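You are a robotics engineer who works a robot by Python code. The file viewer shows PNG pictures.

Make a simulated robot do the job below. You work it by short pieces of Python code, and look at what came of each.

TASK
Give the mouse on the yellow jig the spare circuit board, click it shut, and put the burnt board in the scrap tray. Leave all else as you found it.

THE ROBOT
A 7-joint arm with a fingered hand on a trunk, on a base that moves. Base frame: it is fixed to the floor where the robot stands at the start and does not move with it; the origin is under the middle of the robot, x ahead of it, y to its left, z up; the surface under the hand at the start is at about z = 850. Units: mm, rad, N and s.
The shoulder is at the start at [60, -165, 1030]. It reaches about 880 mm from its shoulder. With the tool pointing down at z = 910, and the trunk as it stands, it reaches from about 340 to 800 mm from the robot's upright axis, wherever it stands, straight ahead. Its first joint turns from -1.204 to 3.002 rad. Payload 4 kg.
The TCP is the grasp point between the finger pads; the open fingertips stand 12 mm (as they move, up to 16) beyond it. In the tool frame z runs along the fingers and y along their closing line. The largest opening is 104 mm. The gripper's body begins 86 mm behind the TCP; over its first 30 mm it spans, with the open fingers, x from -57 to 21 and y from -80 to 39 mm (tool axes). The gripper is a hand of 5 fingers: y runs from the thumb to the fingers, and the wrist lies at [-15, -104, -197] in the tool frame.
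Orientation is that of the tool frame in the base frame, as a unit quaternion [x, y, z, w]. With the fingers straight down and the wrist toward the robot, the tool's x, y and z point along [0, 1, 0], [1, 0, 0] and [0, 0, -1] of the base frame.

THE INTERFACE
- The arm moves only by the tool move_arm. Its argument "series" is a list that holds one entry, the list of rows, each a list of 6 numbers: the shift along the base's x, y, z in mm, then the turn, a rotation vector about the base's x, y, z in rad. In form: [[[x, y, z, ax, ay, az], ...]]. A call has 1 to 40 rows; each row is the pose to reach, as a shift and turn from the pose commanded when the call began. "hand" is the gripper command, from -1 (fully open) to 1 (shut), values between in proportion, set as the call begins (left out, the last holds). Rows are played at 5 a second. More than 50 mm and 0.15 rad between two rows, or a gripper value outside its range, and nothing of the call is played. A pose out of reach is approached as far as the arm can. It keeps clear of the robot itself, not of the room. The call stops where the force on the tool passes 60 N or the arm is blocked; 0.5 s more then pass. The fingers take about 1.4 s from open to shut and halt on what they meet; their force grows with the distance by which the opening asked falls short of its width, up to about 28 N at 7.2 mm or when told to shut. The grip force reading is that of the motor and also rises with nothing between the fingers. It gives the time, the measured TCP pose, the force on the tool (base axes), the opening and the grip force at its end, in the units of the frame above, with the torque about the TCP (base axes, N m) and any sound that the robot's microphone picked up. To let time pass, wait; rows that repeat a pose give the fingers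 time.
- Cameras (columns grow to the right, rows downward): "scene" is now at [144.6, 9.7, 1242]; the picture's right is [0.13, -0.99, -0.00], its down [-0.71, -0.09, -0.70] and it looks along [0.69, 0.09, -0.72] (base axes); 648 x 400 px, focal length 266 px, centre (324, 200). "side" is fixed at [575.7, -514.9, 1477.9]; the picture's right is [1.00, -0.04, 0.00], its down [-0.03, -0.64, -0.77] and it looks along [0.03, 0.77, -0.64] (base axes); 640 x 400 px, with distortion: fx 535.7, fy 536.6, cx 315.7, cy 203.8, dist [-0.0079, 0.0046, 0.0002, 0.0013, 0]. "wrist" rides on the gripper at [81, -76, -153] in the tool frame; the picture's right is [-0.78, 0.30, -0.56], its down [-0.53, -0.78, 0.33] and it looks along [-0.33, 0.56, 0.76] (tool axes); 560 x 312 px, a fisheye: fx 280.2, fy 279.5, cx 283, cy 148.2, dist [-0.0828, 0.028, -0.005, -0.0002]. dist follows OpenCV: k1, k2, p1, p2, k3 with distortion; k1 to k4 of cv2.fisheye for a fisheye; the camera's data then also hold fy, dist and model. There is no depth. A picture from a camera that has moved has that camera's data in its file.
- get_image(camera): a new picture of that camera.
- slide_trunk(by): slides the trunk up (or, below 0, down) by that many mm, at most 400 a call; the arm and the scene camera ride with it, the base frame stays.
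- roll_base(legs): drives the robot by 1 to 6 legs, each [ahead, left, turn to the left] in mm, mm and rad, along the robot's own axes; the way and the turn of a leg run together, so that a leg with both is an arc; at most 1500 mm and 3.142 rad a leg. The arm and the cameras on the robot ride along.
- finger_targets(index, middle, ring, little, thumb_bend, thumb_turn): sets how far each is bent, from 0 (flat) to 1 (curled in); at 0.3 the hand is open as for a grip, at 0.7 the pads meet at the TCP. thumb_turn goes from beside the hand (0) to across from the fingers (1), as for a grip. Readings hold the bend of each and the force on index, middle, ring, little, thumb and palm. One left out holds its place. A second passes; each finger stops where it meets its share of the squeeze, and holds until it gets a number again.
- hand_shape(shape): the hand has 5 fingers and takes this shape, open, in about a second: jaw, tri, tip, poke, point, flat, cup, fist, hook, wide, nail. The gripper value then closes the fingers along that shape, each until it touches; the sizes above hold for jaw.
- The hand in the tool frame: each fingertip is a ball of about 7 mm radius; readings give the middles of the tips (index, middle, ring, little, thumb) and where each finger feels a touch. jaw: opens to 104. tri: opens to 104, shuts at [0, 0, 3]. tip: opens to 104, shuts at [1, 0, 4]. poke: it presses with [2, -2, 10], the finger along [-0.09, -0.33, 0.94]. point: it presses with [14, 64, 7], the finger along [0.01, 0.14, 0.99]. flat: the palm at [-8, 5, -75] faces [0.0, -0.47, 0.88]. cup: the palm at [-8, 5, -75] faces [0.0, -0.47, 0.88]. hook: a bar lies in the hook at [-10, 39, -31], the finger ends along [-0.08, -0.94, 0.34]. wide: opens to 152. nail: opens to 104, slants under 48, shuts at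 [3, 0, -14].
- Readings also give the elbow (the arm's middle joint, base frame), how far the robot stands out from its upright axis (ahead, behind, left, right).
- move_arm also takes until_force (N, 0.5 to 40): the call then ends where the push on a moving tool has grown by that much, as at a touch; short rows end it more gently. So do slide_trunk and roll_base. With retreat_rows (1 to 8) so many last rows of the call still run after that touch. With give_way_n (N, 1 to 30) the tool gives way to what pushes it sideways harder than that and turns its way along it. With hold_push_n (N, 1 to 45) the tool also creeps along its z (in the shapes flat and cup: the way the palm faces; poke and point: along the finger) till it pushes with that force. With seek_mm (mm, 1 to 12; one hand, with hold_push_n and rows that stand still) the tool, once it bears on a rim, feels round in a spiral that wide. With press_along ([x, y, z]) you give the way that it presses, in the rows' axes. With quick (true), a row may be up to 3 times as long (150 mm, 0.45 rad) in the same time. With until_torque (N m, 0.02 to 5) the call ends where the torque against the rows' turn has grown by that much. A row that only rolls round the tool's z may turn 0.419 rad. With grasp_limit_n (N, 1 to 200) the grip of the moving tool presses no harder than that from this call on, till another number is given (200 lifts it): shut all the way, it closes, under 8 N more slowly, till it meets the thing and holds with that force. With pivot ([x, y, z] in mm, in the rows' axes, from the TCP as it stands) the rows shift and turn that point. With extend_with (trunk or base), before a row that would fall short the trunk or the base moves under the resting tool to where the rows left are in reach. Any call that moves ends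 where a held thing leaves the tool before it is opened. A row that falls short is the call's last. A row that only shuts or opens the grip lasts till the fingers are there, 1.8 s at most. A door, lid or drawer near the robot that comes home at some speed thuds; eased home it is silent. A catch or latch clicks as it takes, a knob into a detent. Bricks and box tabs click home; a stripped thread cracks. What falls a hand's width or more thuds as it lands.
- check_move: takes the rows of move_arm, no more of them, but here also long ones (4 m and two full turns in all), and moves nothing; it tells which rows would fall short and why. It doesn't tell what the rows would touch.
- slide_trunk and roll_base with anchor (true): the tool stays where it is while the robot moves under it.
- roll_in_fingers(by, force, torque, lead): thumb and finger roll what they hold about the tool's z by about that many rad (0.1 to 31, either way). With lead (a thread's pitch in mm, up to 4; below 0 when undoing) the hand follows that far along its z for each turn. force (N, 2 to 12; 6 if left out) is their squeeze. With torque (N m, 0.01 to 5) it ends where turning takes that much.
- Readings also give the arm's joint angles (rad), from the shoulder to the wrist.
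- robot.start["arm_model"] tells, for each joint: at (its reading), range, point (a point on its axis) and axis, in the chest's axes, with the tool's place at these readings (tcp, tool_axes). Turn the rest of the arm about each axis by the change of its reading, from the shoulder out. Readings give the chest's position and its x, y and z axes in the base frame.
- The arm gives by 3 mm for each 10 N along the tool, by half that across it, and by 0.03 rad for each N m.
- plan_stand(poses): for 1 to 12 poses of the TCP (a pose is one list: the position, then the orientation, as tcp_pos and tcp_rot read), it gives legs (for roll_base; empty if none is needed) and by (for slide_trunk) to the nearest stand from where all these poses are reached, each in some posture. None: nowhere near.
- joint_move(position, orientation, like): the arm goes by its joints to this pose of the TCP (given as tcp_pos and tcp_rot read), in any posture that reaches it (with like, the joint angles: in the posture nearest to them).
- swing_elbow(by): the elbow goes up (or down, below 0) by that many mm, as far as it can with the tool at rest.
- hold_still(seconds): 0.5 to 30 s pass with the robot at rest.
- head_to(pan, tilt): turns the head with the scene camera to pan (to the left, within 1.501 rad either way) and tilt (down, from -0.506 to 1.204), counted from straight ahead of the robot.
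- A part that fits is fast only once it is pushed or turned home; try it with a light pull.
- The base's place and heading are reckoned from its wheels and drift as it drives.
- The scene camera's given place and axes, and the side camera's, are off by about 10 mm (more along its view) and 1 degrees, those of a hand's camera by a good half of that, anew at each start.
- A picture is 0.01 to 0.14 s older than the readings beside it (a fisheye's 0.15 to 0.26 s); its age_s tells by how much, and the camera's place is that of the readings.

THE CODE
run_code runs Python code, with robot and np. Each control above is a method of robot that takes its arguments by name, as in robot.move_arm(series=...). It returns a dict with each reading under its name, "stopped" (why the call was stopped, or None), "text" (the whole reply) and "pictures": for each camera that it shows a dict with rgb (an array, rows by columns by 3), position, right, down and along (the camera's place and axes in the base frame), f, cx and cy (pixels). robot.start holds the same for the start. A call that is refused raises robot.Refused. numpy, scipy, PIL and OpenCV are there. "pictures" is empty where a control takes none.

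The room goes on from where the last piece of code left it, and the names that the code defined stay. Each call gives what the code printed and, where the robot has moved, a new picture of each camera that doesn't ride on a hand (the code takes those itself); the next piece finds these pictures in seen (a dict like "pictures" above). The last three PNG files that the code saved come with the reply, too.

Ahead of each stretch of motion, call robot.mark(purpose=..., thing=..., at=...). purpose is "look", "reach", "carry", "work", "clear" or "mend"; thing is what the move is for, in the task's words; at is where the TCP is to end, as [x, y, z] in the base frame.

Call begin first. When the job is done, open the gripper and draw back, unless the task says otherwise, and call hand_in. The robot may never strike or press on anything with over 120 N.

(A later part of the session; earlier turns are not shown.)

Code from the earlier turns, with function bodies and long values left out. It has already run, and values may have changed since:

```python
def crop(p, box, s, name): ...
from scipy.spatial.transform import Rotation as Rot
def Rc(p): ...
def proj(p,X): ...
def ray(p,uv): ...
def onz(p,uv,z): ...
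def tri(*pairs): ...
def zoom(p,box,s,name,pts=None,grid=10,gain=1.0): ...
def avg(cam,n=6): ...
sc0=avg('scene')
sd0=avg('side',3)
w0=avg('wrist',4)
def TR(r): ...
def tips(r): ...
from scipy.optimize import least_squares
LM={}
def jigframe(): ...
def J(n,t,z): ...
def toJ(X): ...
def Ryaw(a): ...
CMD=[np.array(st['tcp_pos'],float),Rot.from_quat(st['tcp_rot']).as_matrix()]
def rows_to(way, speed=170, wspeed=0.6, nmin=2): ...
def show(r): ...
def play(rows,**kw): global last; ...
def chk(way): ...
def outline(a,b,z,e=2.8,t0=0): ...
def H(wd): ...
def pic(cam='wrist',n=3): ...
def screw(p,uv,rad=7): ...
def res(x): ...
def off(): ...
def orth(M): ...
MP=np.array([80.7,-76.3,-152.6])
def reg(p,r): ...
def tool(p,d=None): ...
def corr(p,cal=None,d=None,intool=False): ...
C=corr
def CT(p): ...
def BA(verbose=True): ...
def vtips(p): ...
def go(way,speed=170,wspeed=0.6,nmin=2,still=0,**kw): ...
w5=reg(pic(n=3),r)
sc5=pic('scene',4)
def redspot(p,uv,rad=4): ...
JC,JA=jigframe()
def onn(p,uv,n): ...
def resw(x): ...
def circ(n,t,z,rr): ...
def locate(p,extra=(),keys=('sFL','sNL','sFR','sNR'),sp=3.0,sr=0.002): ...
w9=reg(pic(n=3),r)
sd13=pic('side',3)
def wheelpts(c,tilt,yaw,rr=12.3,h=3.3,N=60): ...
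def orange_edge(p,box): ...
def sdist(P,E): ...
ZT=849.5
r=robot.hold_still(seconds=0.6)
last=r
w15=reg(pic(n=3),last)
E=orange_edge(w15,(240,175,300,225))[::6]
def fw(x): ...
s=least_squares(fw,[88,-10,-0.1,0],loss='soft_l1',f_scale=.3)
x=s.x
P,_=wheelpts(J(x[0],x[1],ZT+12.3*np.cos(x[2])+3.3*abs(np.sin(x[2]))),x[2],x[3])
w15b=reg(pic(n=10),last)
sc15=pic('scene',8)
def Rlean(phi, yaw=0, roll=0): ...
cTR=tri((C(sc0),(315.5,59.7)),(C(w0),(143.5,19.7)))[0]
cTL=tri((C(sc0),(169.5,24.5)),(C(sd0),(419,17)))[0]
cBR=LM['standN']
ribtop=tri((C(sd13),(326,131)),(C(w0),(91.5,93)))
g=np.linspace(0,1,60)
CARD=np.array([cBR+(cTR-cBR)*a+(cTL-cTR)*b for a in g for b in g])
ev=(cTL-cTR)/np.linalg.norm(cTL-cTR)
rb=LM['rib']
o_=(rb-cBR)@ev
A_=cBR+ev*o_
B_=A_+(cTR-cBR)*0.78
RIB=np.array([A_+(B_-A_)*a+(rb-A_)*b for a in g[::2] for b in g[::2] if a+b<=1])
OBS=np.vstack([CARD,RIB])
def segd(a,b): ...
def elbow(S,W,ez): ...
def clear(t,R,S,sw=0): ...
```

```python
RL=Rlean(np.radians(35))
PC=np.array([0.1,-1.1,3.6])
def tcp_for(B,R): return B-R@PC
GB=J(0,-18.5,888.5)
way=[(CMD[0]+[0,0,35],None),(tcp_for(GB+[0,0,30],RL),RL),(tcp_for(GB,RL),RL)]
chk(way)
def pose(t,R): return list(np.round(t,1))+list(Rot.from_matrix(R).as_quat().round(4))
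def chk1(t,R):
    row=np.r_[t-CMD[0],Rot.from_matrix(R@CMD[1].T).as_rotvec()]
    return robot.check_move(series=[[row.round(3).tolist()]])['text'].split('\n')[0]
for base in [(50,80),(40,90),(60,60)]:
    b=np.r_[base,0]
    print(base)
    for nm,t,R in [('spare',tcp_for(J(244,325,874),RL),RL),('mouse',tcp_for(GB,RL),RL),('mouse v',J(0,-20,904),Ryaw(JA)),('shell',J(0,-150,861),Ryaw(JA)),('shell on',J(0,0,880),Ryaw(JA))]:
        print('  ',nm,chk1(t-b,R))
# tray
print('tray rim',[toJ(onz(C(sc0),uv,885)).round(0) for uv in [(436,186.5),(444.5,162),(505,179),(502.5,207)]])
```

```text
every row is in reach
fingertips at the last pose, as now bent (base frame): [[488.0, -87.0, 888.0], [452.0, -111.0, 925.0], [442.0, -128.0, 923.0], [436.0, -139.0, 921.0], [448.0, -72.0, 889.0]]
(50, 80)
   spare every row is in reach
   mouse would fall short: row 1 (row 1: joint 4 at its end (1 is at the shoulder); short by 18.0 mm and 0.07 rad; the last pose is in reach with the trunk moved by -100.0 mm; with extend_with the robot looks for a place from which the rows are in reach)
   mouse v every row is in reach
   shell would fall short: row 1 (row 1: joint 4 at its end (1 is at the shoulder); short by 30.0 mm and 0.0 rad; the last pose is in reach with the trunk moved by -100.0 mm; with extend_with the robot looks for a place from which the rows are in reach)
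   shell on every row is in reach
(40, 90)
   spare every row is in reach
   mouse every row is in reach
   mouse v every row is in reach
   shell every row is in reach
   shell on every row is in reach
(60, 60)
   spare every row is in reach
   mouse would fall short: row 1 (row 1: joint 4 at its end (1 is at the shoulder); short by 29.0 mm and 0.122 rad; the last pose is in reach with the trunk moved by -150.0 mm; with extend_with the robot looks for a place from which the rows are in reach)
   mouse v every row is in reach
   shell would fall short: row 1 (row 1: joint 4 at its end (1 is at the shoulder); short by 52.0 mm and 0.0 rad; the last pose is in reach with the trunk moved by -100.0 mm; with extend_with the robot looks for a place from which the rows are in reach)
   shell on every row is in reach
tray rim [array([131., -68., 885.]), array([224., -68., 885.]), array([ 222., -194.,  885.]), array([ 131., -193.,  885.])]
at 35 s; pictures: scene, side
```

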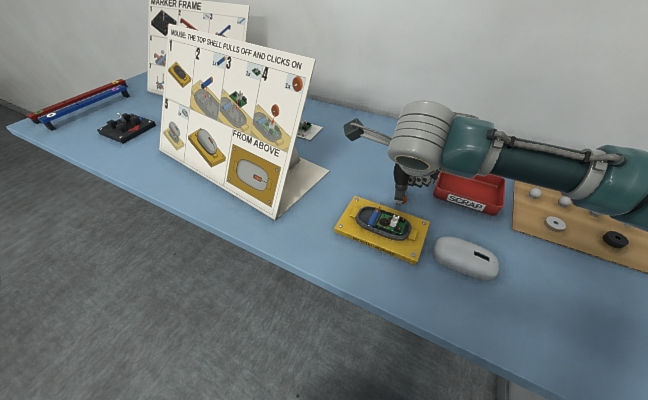

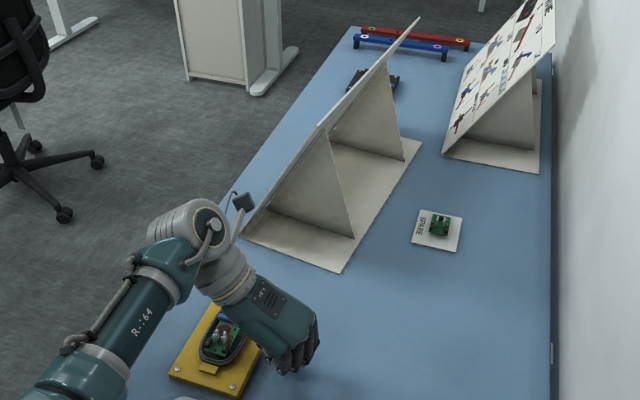

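```python
robot.mark(purpose='reach',thing='burnt circuit board',at=tcp_for(GB,RL).round(0).tolist())
c=toJ(CMD[0])
r=go([(J(c[0],c[1],902),None),(J(60,-15,928),Rlean(np.radians(12))),(tcp_for(GB+[0,0,32],RL),Rlean(np.radians(32))),(tcp_for(GB+[0,0,8],RL),RL)],speed=120,still=2)
w16=reg(pic(n=3),r); t,R=locate(w16); print(toJ(vtips(w16))[[0,4]])
zoom(w16,(140,20,400,290),4,'a.png',grid=20,gain=1.3,pts=np.vstack([proj(C(w16),[LM[k] for k in ['sFL','sNL','sFR','sNR','rN','rF','pegB','cross','oFB','oNB']]),proj(C(w16),vtips(w16)[[0,4]])]))
```

```text
t 37.7 stop None | tcp [467.4 -81.1 899.3] J [  1.45 -21.47 899.3 ] rot [ 32.59 -12.87   0.13] F [-0.2, -0.2, -0.3] M [0.0, -0.02, 0.0] w 26.6 gf 0.0 ff [0.0, 0.0, 0.0, 0.1, 0.0, 0.1] elbow [226.8, -460.4, 1025.4] q [1.546, 1.119, -1.449, 2.445, 0.869, -1.239, 2.019]
   mean force [0.39, 0.52, 0.2]
   joints allow a turn about the tool's z of [1.222, -0.873]
located ['sFL', 'sNL', 'sNR'] res [ 0.1  0.  -0.1 -0.  -0.   0. ] d [-0.16 -0.94  0.21] J [  1.47 -21.96 899.02] rot [ 32.57 -12.85   0.01] cmd-true [0.14 1.36 0.37]
[[ 22.57 -19.17 895.4 ]
 [-21.13 -20.96 896.52]]
at 38 s; pictures: scene, side, a.png
```

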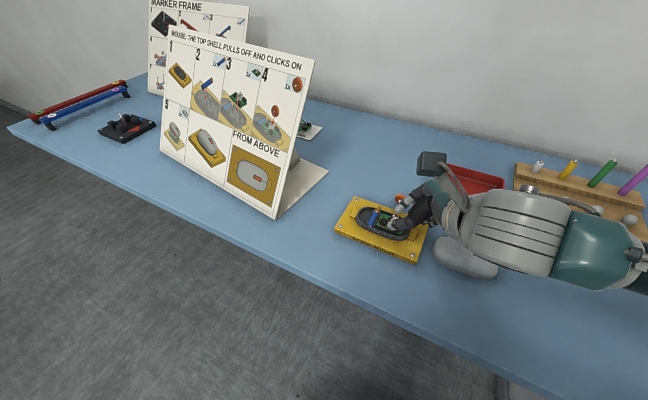

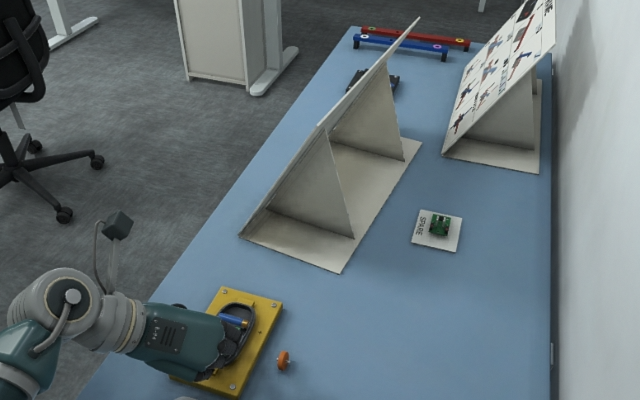

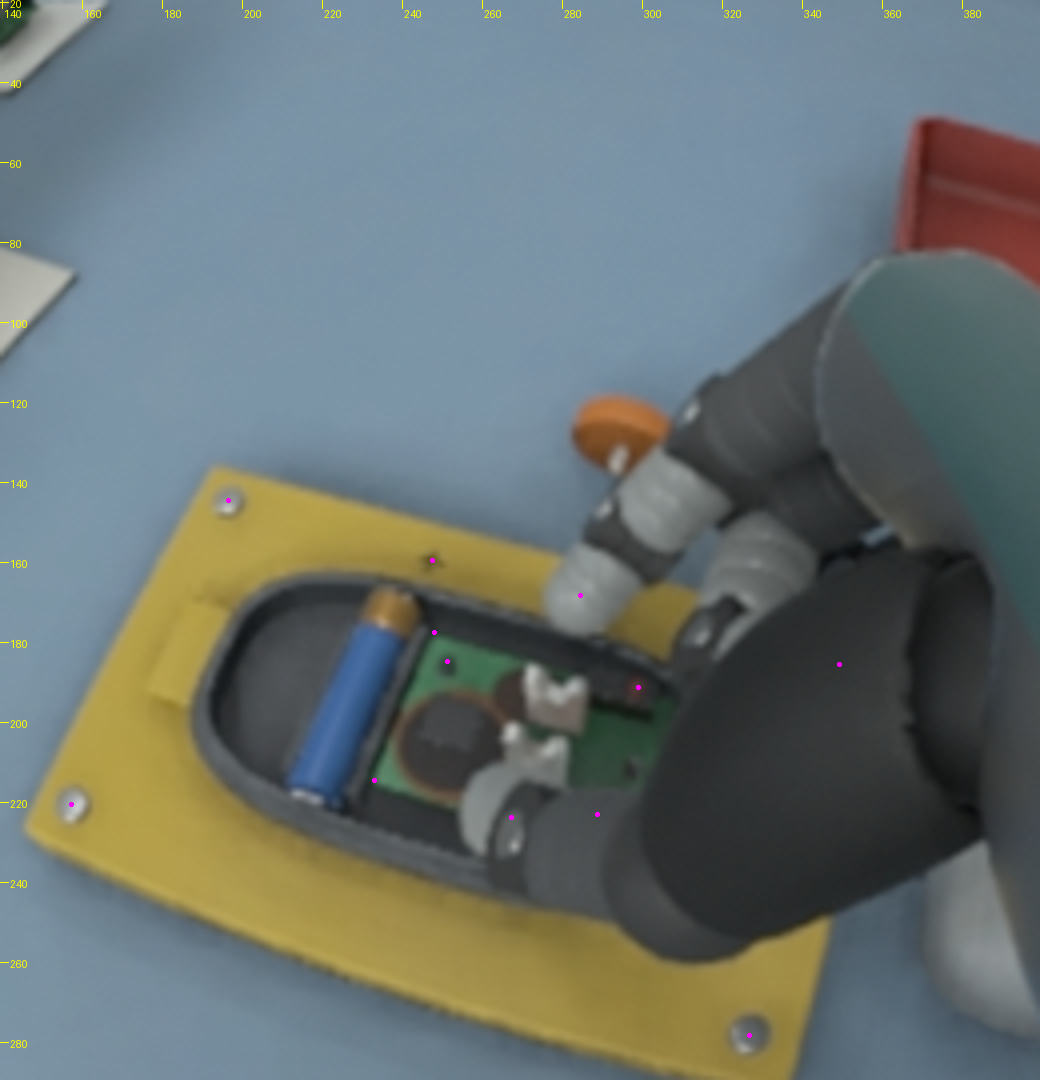

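```python
w16=dict(w16); w16['rgb']=pic(n=8)['rgb']
fk=[J(n,t_,z) for n in(-6.8,6.8) for t_ in(-25,-15) for z in(877.6,895)]
zoom(w16,(225,165,315,235),12,'a.png',grid=5,gain=1.5,pts=proj(C(w16),fk+[LM['pegF'],LM['pegB'],LM['rF'],LM['oFB'],LM['oNB']]))
zoom(w16,(225,165,315,235),12,'b.png',grid=5,gain=1.5)
sd16=pic('side',4)
zoom(sd16,(265,340,305,380),20,'c.png',grid=5,gain=1.3)
```

```text
at 38 s; pictures: a.png, b.png, c.png
```

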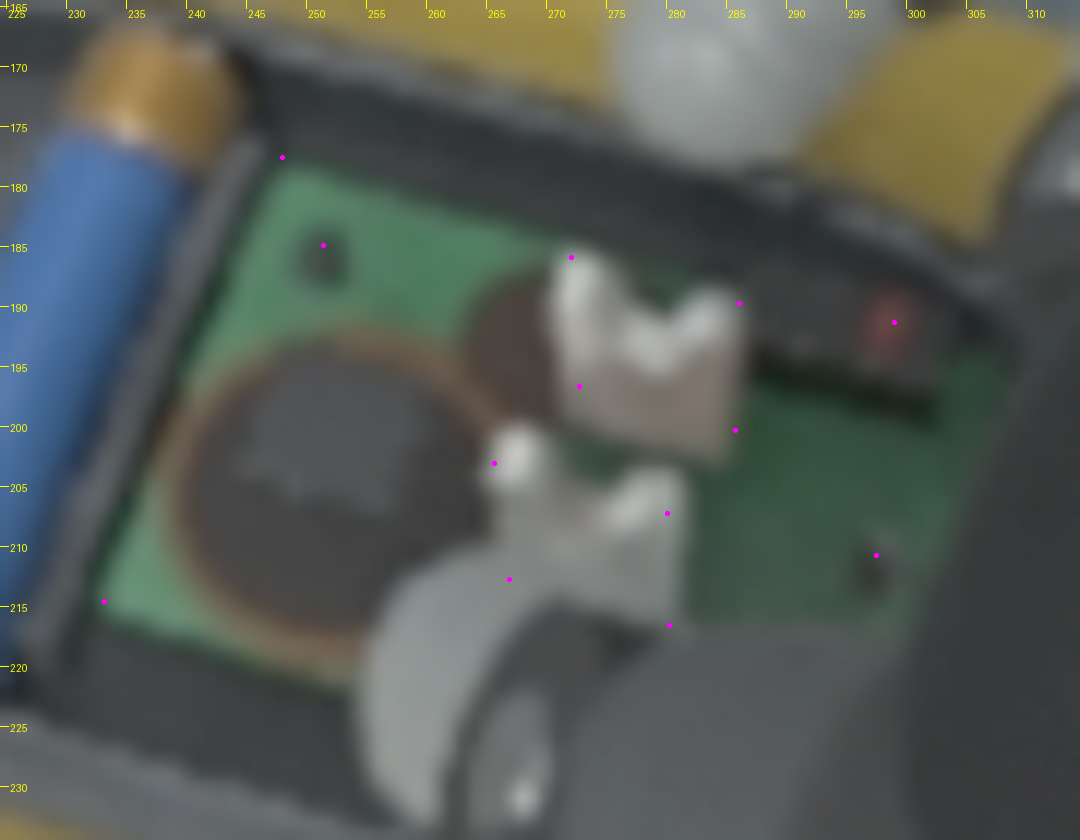

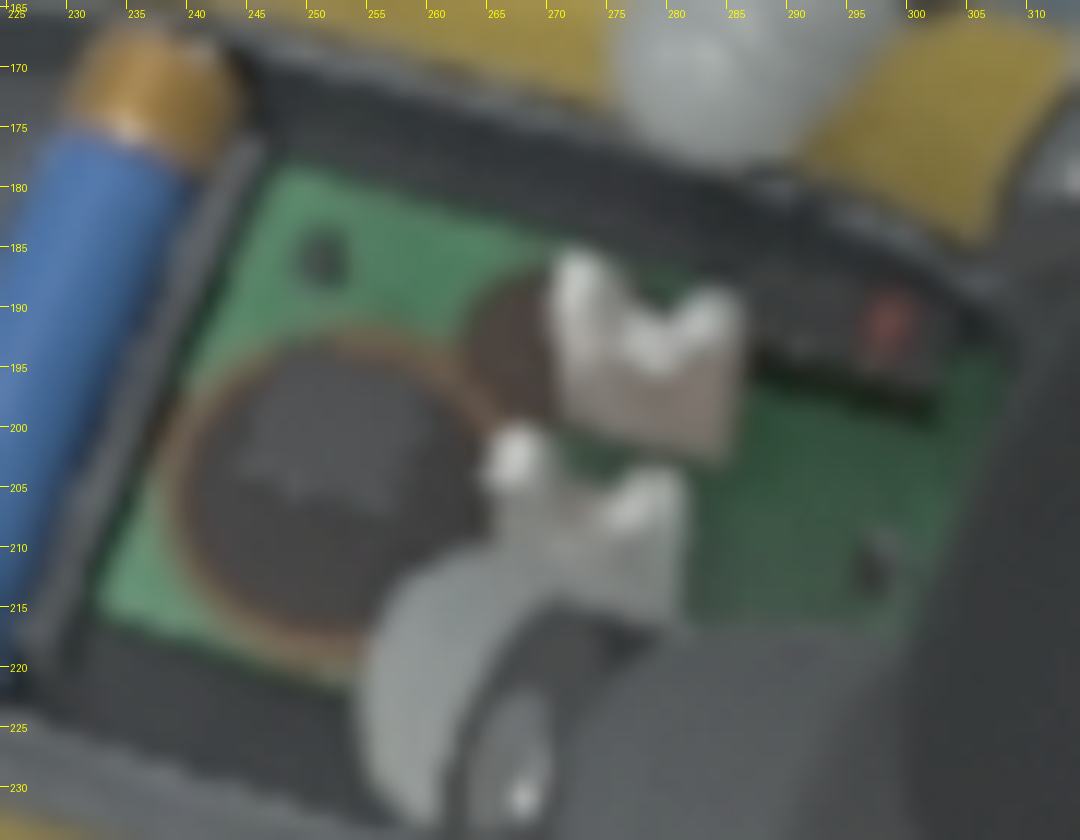

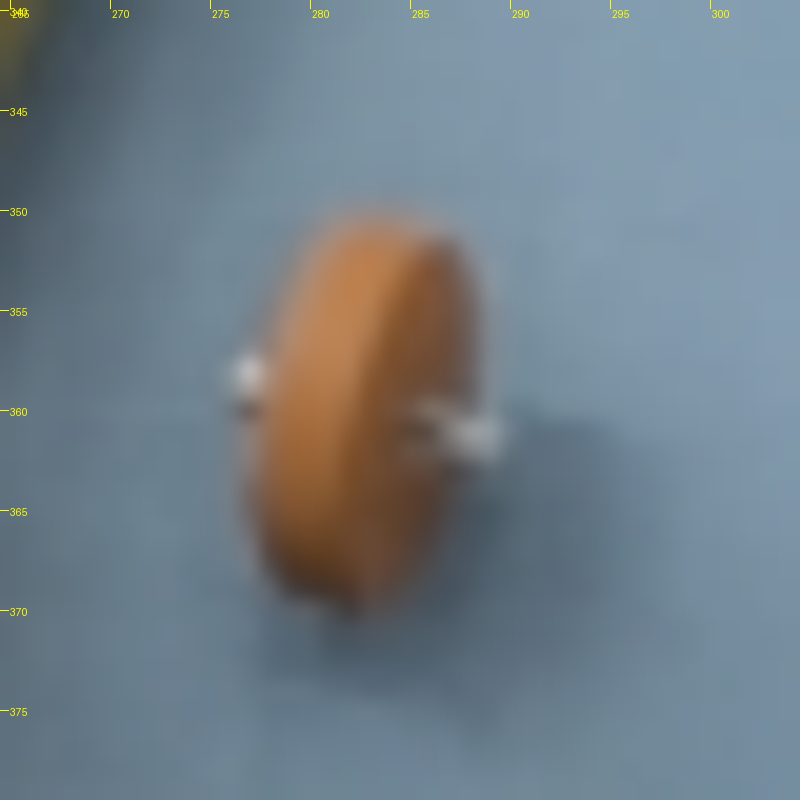

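```python
CMD[0]=t.copy()
r=go([(tcp_for(GB,RL),RL)],speed=25,hand=H(22),still=1)
r=play([[0]*6]*3,hand=1.0,grasp_limit_n=22)
print(r['fingertips'])
w17=reg(pic(n=6),r); t,R=locate(w17); print(toJ(vtips(w17))[[0,4]])
print('touch',[toJ(t+R@np.array(x)) for x in r.get('touch',[]) if x is not None])
zoom(w17,(225,155,325,245),11,'a.png',grid=5,gain=1.5,pts=proj(C(w17),fk+[LM['pegF'],LM['pegB'],LM['rF'],LM['oFB'],LM['oNB']]))
```

```text
t 38.8 stop None | tcp [468.5 -80.2 891.2] J [  2.14 -20.23 891.2 ] rot [ 32.59 -12.87   0.13] F [0.2, -0.6, 1.0] M [-0.03, 0.01, -0.02] w 21.7 gf 0.0 ff [0.1, 0.0, 0.0, 0.0, 0.0, 0.0] elbow [226.9, -460.3, 1024.0] q [1.525, 1.114, -1.457, 2.445, 0.84, -1.236, 2.028]
   joints allow a turn about the tool's z of [1.222, -0.873]
t 40.7 stop None | tcp [468.3 -80.2 891.3] J [  1.96 -20.31 891.3 ] rot [ 32.67 -12.8   -0.03] F [-0.6, 0.0, -0.5] M [0.01, 0.02, -0.02] w 10.6 gf 12.9 ff [10.9, 0.0, 0.1, 0.0, 12.0, 0.0] elbow [226.9, -460.3, 1024.0] q [1.525, 1.114, -1.457, 2.445, 0.84, -1.236, 2.028]
   mean force [-0.39, 0.34, -0.04]
   touch [[1.0, 6.9, 3.9], None, None, None, [0.3, -7.2, 3.1]]
   joints allow a turn about the tool's z of [1.222, -0.873]
[[1.6, 11.5, 3.5], [-9.4, -3.3, -56.5], [-24.7, -5.9, -64.1], [-36.2, -7.0, -69.1], [1.0, -12.6, 2.3]]
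located ['sFL', 'sNL', 'sNR'] res [ 0. -0. -0.  0. -0. -0.] d [-0.06  0.6  -0.72] J [  1.04 -19.95 890.94] rot [ 32.54 -12.8   -0.01] cmd-true [-0.2  -0.67  0.45]
[[ 12.55 -16.64 888.99]
 [-11.56 -17.81 889.62]]
touch [array([  7.95, -16.9 , 888.32]), array([ -6.16, -17.92, 888.57])]
at 41 s; pictures: scene, side, a.png
```

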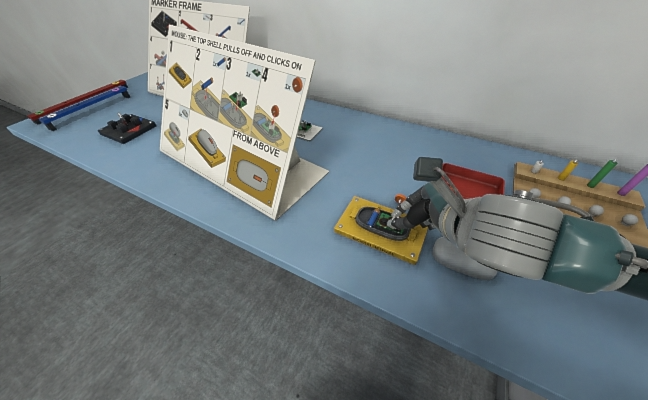

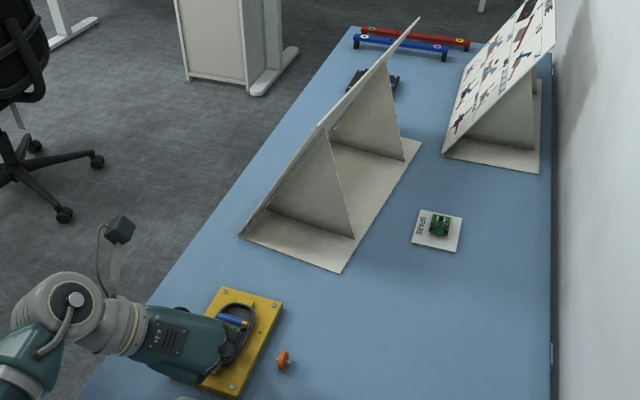

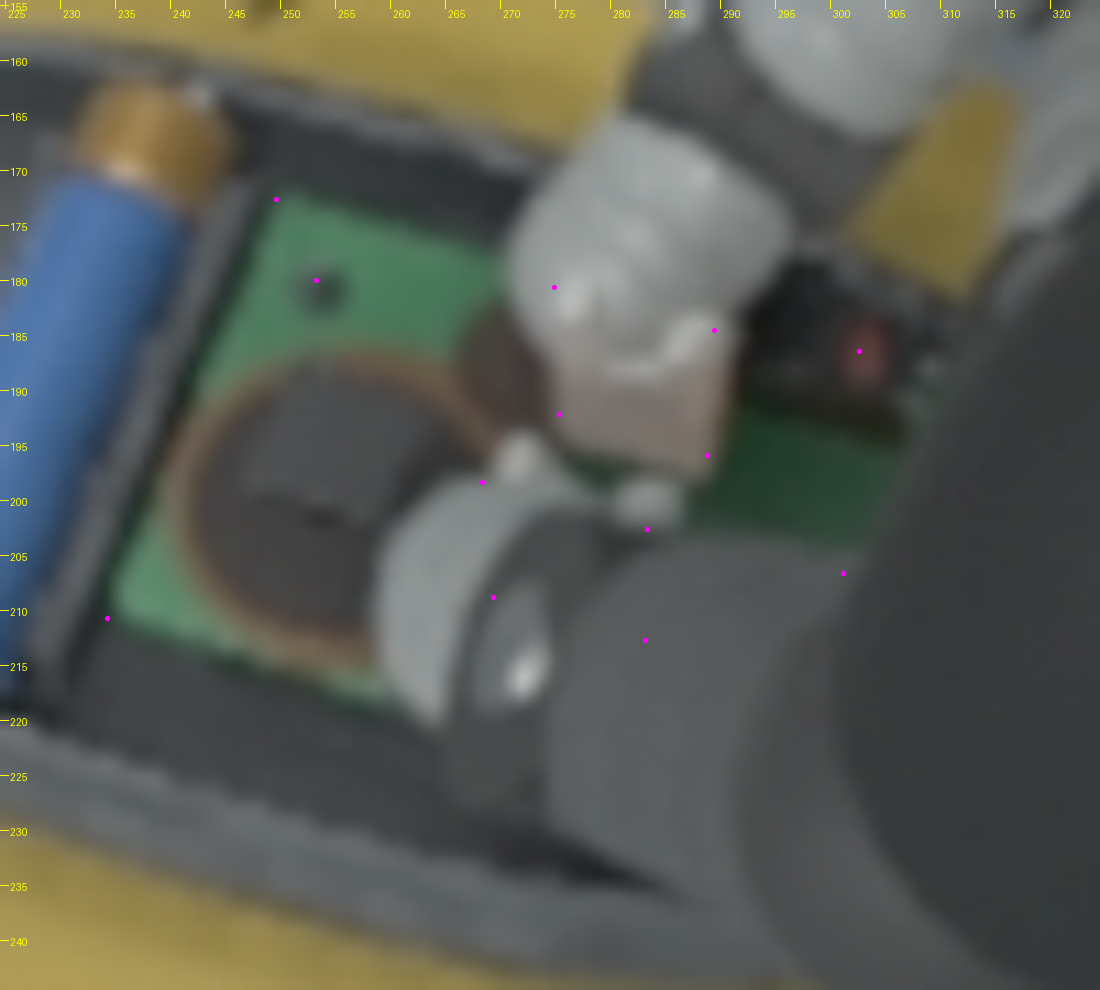

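```python
BOARD_POSE=(t.copy(),R.copy()); CMD[0]=t.copy()
robot.mark(purpose='work',thing='burnt circuit board',at=(t+[0,0,10]).round(0).tolist())
r=play([[0,0,z,0,0,0] for z in [0.5,1.2,2,3,4,5.5,7,9,10,10]])
print(r['fingertips'])
w18=reg(pic(n=6),r); t,R=locate(w18)
zoom(w18,(205,145,325,255),9,'a.png',grid=5,gain=1.5,pts=proj(C(w18),[LM[k]+[0,0,10] for k in ['rF','oFB','oNB','pegB']]))
```

```text
t 42.9 stop None | tcp [467.6 -80.1 901.6] J [  1.27 -20.47 901.6 ] rot [ 32.64 -12.96  -0.03] F [-0.4, 0.0, -0.5] M [0.03, -0.01, -0.01] w 10.0 gf 16.4 ff [14.7, 0.0, 0.0, 0.1, 14.8, 0.0] elbow [228.1, -462.7, 1030.7] q [1.548, 1.11, -1.438, 2.443, 0.878, -1.25, 2.018]
   touch [[4.3, 7.9, 4.2], None, None, None, [0.7, -7.2, 2.9]]
   joints allow a turn about the tool's z of [1.222, -0.873]
[[4.7, 10.8, 3.9], [-8.6, -2.2, -58.4], [-26.4, -4.9, -65.0], [-37.3, -5.0, -70.6], [0.3, -12.2, 2.3]]
located ['sFL', 'sNL', 'sNR'] res [ 0.  0. -0.  0. -0. -0.] d [ 0.19  0.75 -0.66] J [  1.31 -19.97 900.85] rot [ 32.56 -12.88  -0.07] cmd-true [-0.24  0.12  0.09]
at 43 s; pictures: scene, side, a.png
```

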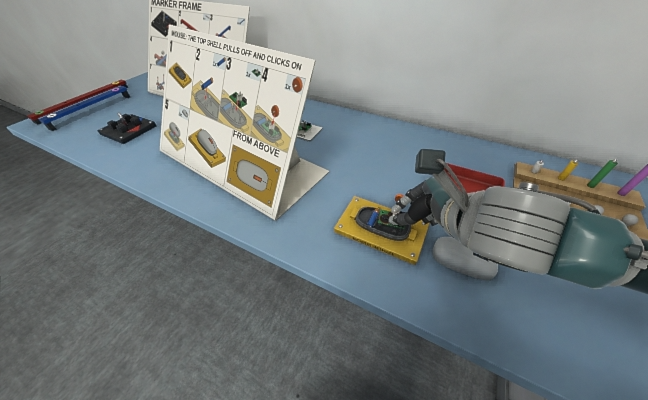

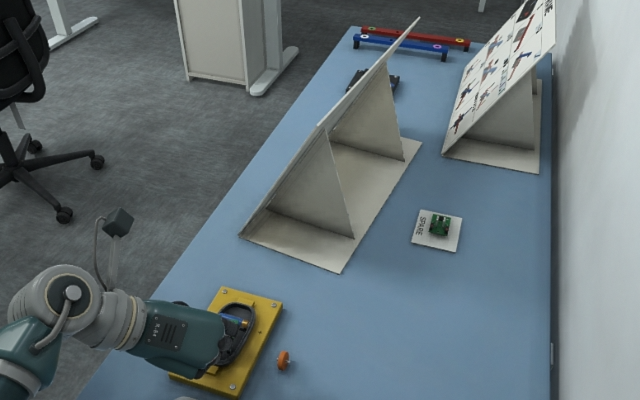

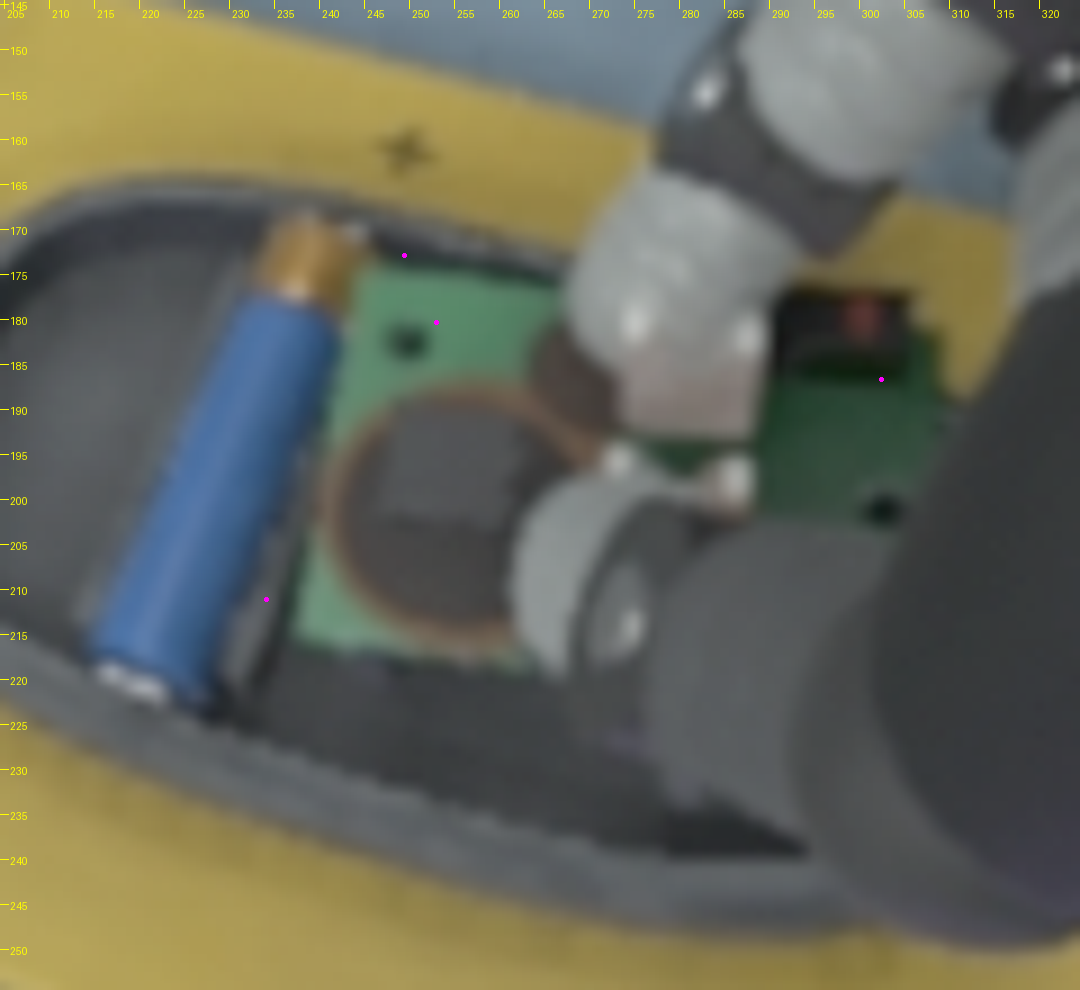

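```python
CMD[0]=t.copy()
R25=Rlean(np.radians(25))
print('pens',[toJ(tri((C(sc5),a),(C(w5),b))[0]).round(0) for a,b in [((540,160),(401,44)),((576,159),(430,61.5))]])
robot.mark(purpose='carry',thing='burnt circuit board',at=J(180,-115,872).round(0).tolist())
r=go([(J(3,-20,922),None),(J(60,-45,935),None),(J(165,-108,925),R25),(J(180,-115,900),None),(J(180,-115,882),None)],speed=140)
r=play([[0,0,-z,0,0,0] for z in np.arange(1,11)*1.5],until_force=2)
w19=reg(pic(n=3),r)
zoom(w19,(0,0,560,312),2,'a.png',grid=20)
sd19=pic('side',5); sc19=pic('scene',5)
zoom(sd19,(190,295,265,375),12,'b.png',grid=5,gain=1.8)
```

```text
pens [array([ 324., -262.,  886.]), array([ 326., -320.,  906.])]
t 45.5 stop None | tcp [ 598.7 -233.5  882.8] J [ 179.34 -115.39  882.8 ] rot [23.38 -9.08  0.14] F [-0.1, -0.3, -1.0] M [0.01, -0.01, 0.0] w 9.1 gf 21.9 ff [20.1, 0.2, 0.0, 0.0, 20.2, 0.1] elbow [206.0, -474.7, 1029.2] q [1.573, 1.183, -1.482, 1.881, 1.152, -1.021, 1.328]
   touch [[0.7, 7.2, 2.9], None, None, None, [3.2, -7.3, 2.7]]
   joints allow a turn about the tool's z of [2.269, -3.491]
t 48.5 stop stopped in row 10: the force on the tool changed by as much as was asked; the commanded pose now lies on the row's line, as far along as the tool got | tcp [ 600.5 -232.8  870.5] J [ 180.76 -114.08  870.5 ] rot [23.35 -9.24  0.14] F [0.4, -0.5, 1.1] M [0.04, -0.07, -0.05] w 9.2 gf 21.9 ff [21.0, 0.0, 0.0, 0.1, 20.7, 0.0] elbow [206.1, -473.1, 1027.2] q [1.543, 1.185, -1.489, 1.881, 1.124, -0.995, 1.34]
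   touch [[1.0, 7.4, 3.1], None, None, None, [0.2, -6.8, 2.8]]
   joints allow a turn about the tool's z of [2.269, -3.491]
   stopped in row 10 the force on the tool changed by as much as was asked; the commanded pose now lies on the row's line, as far along as the tool got
at 48 s; pictures: scene, side, a.png, b.png
```

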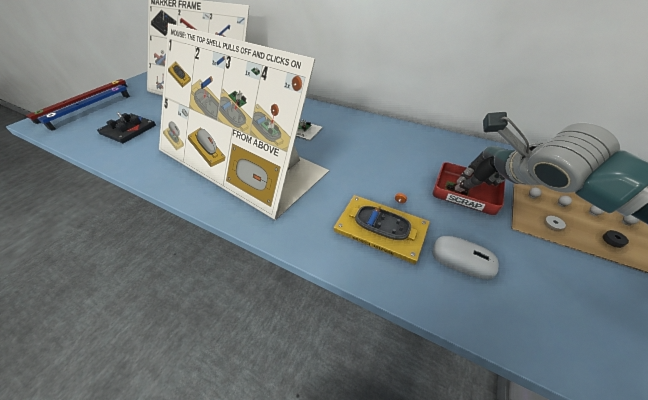

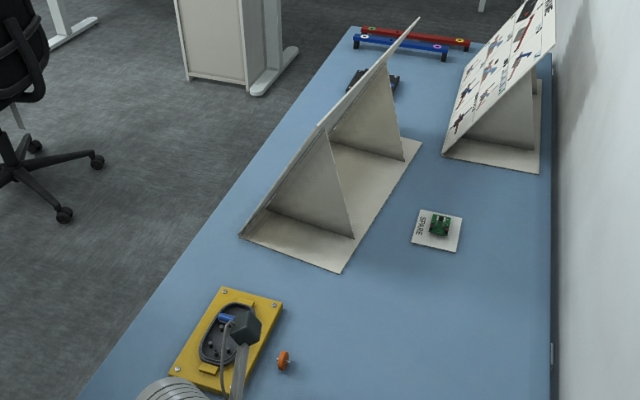

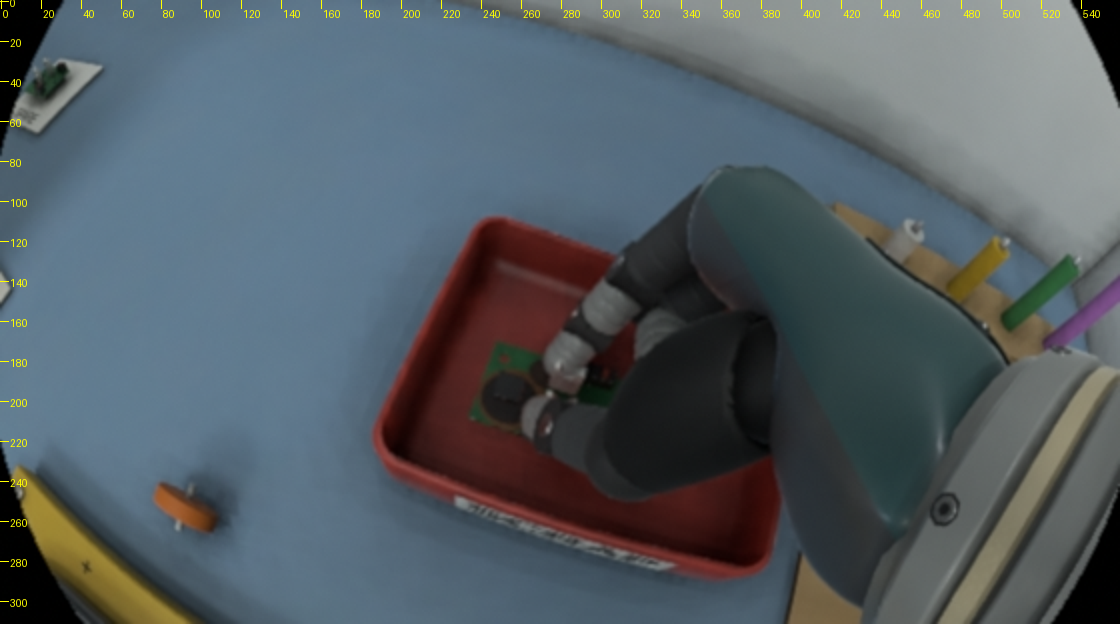

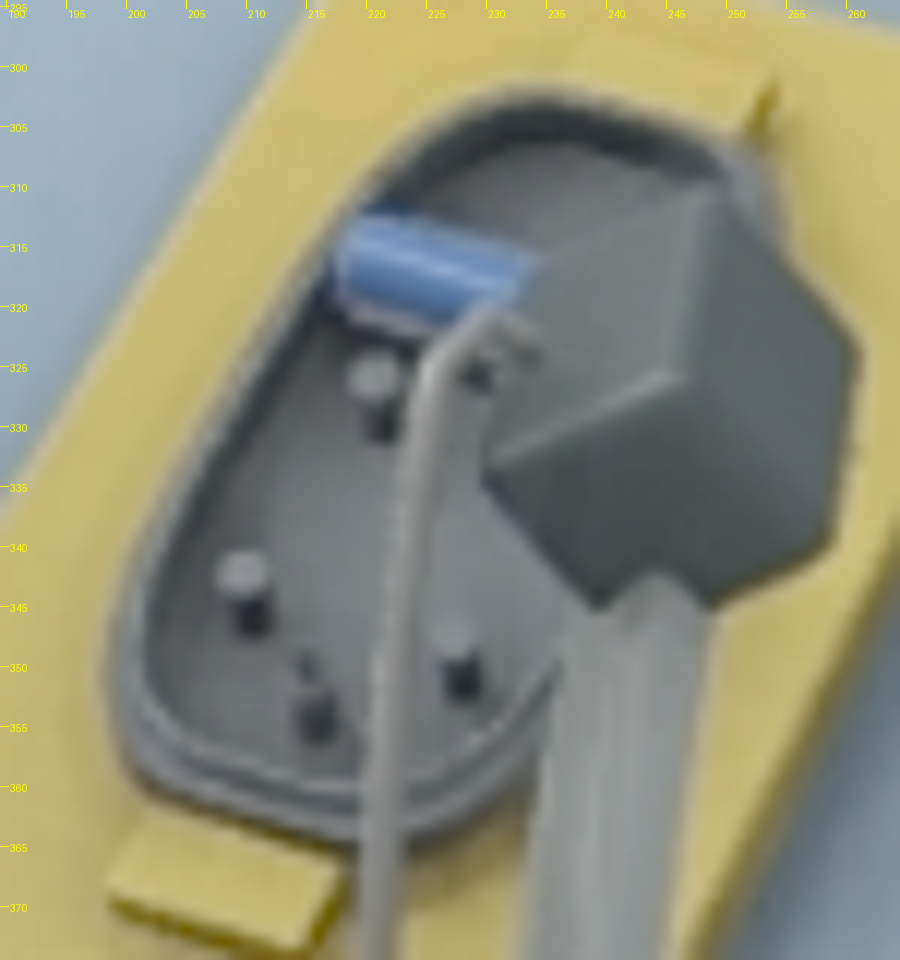

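```python
CMD[0]=tool(w19)[0].copy(); CMD[1]=R25
robot.mark(purpose='clear',thing='burnt circuit board',at=J(195,-95,925).round(0).tolist())
r=play([[0]*6]*2,hand=H(27))
c=toJ(CMD[0])
r=go([(J(c[0],c[1],895),None),(J(190,-105,918),None),(J(215,-70,928),Rlean(np.radians(30)))],speed=130)
w20=reg(pic(n=2),r); sd20=pic('side',4); sc20=pic('scene',4)
zoom(w20,(0,0,560,312),2,'a.png',grid=20)
zoom(sd20,(190,295,265,375),12,'b.png',grid=5,gain=1.8)
zoom(sc20,(420,150,540,250),8,'c.png')
```

```text
t 50.2 stop None | tcp [ 600.5 -232.7  870.5] J [ 180.72 -113.98  870.5 ] rot [23.35 -9.24  0.14] F [-0.3, 0.3, 0.7] M [-0.01, 0.04, 0.05] w 27.9 gf 0.1 ff [0.0, 0.1, 0.1, 0.0, 0.0, 0.0] elbow [206.1, -473.1, 1027.2] q [1.543, 1.183, -1.489, 1.881, 1.124, -0.995, 1.34]
   mean force [-0.06, -0.07, 0.18]
   joints allow a turn about the tool's z of [2.269, -3.491]
t 51.7 stop None | tcp [ 647.9 -205.2  925.6] J [214.81 -71.07 925.6 ] rot [ 27.84 -10.77  -0.01] F [0.9, 0.0, -0.4] M [0.0, -0.02, 0.01] w 27.7 gf 0.1 ff [0.0, 0.0, 0.0, 0.1, 0.1, 0.0] elbow [251.6, -447.8, 1035.9] q [1.592, 1.038, -1.407, 1.707, 1.223, -1.035, 1.295]
   joints allow a turn about the tool's z of [2.269, -2.443]
at 52 s; pictures: scene, side, a.png, b.png, c.png
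```

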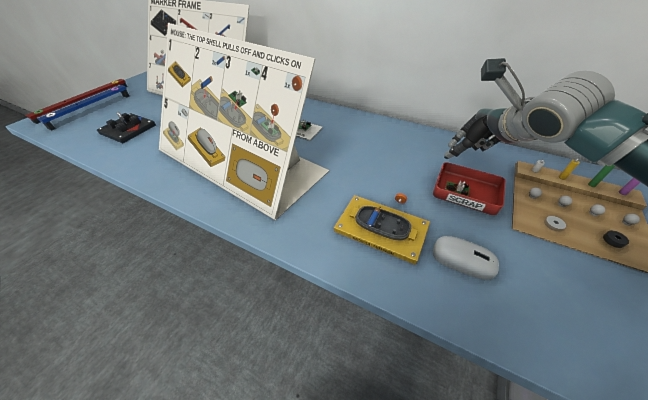

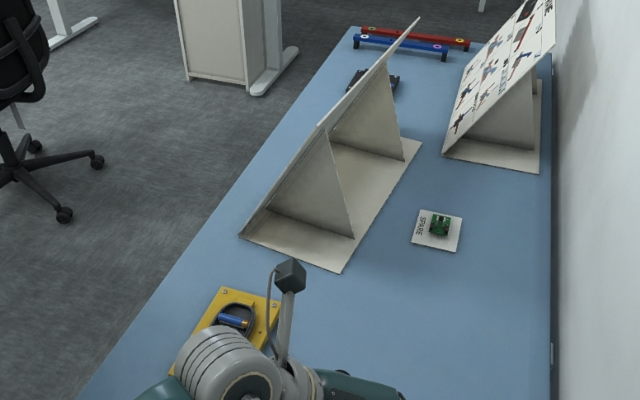

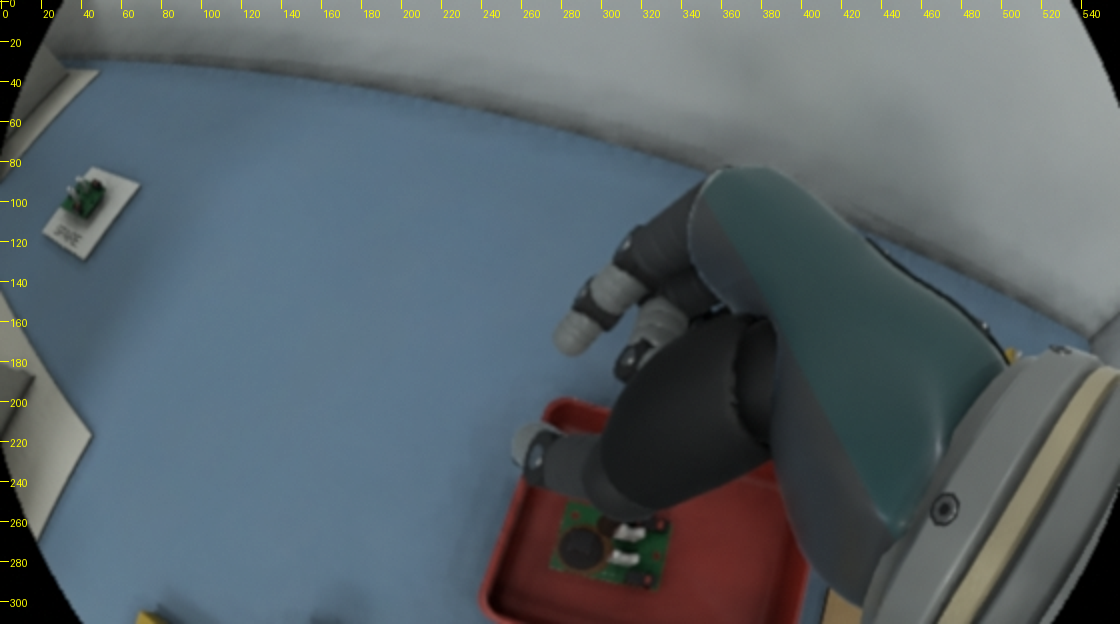

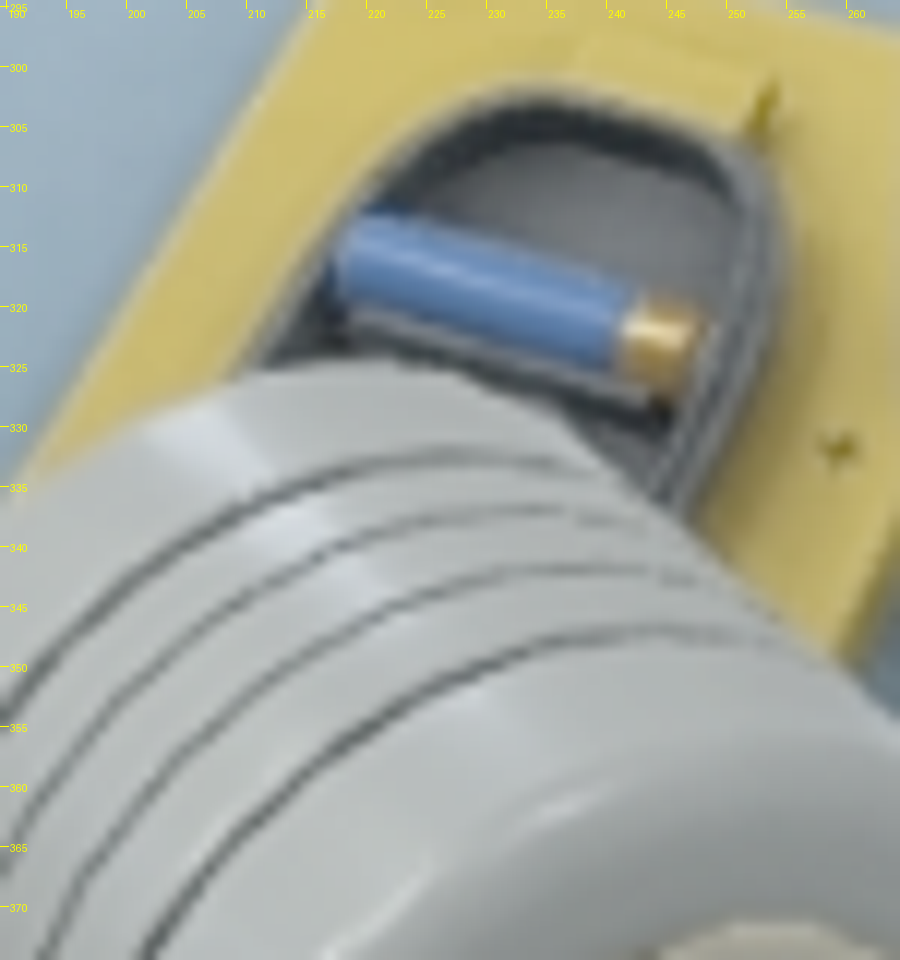

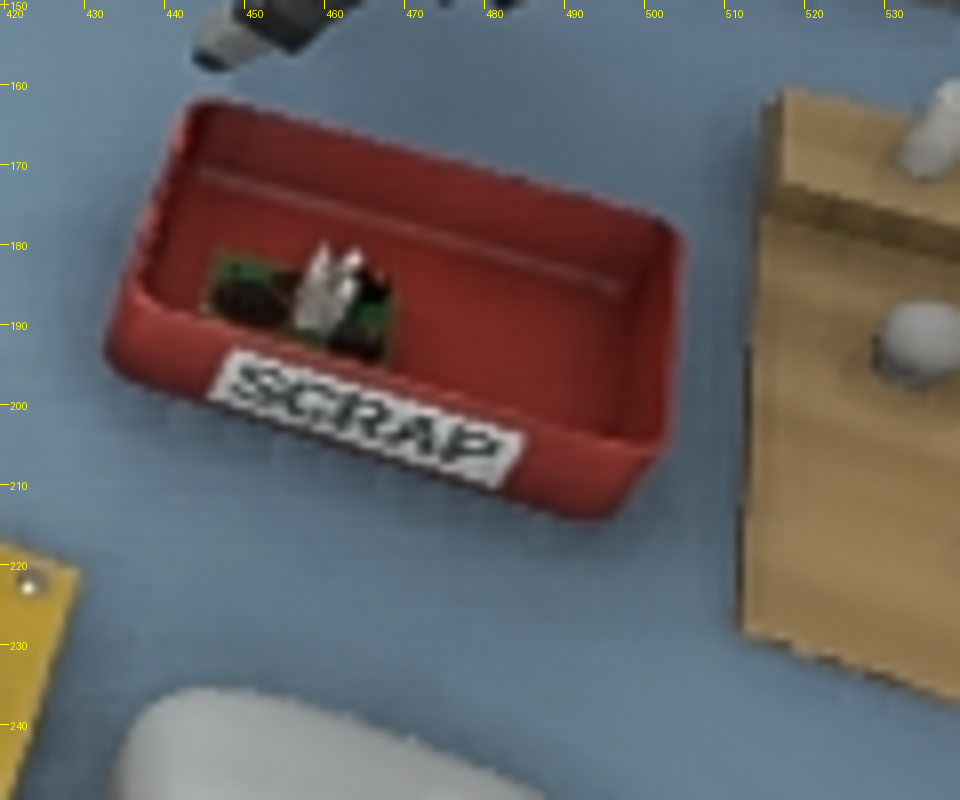

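```python
GS=J(243.9,325,874)
robot.mark(purpose='reach',thing='spare circuit board',at=tcp_for(GS,RL).round(0).tolist())
b0=np.array(last['robot x, y, heading'])
r=robot.roll_base(legs=[[22,103,0]]); last=r; show(r); print(r['robot x, y, heading'],r['chest position'])
b1=np.array(r['robot x, y, heading'])
Rz=Rot.from_rotvec([0,0,b1[2]-b0[2]]).as_matrix()
CMD[0]=np.r_[b1[:2],0]+Rz@(CMD[0]-np.r_[b0[:2],0]); CMD[1]=Rz@CMD[1]; print(CMD[0])
w21=reg(pic(n=2),r); sc21=pic('scene',4)
zoom(w21,(0,0,560,312),2,'a.png',grid=20,pts=proj(C(w21),[LM[k] for k in ['sFL','sFR','stand','plNR','plFR','plFL','bFL','bNL','bNR','bFR','rib']]))
zoom(sc21,(330,130,530,300),5,'b.png',grid=20,pts=proj(C(sc21),[LM[k] for k in ['sFL','sFR','sNL','sNR','stand','plNR','plFR']]))
```

```text
t 53.3 stop None | tcp [ 670.8 -105.6  926.1] J [199.74  30.01 926.1 ] rot [ 27.85 -11.02   0.08] F [-0.1, 0.4, 0.2] M [-0.03, -0.02, -0.01] w 27.7 gf 0.1 ff [0.0, 0.0, 0.0, 0.1, 0.0, 0.1] elbow [271.9, -347.0, 1035.0] q [1.59, 1.04, -1.407, 1.709, 1.22, -1.03, 1.297]
[23.4, 100.2, -0.003] [24.4, 98.9, 1029.8]
[ 672.67 -103.07  928.  ]
at 53 s; pictures: scene, side, a.png, b.png
```

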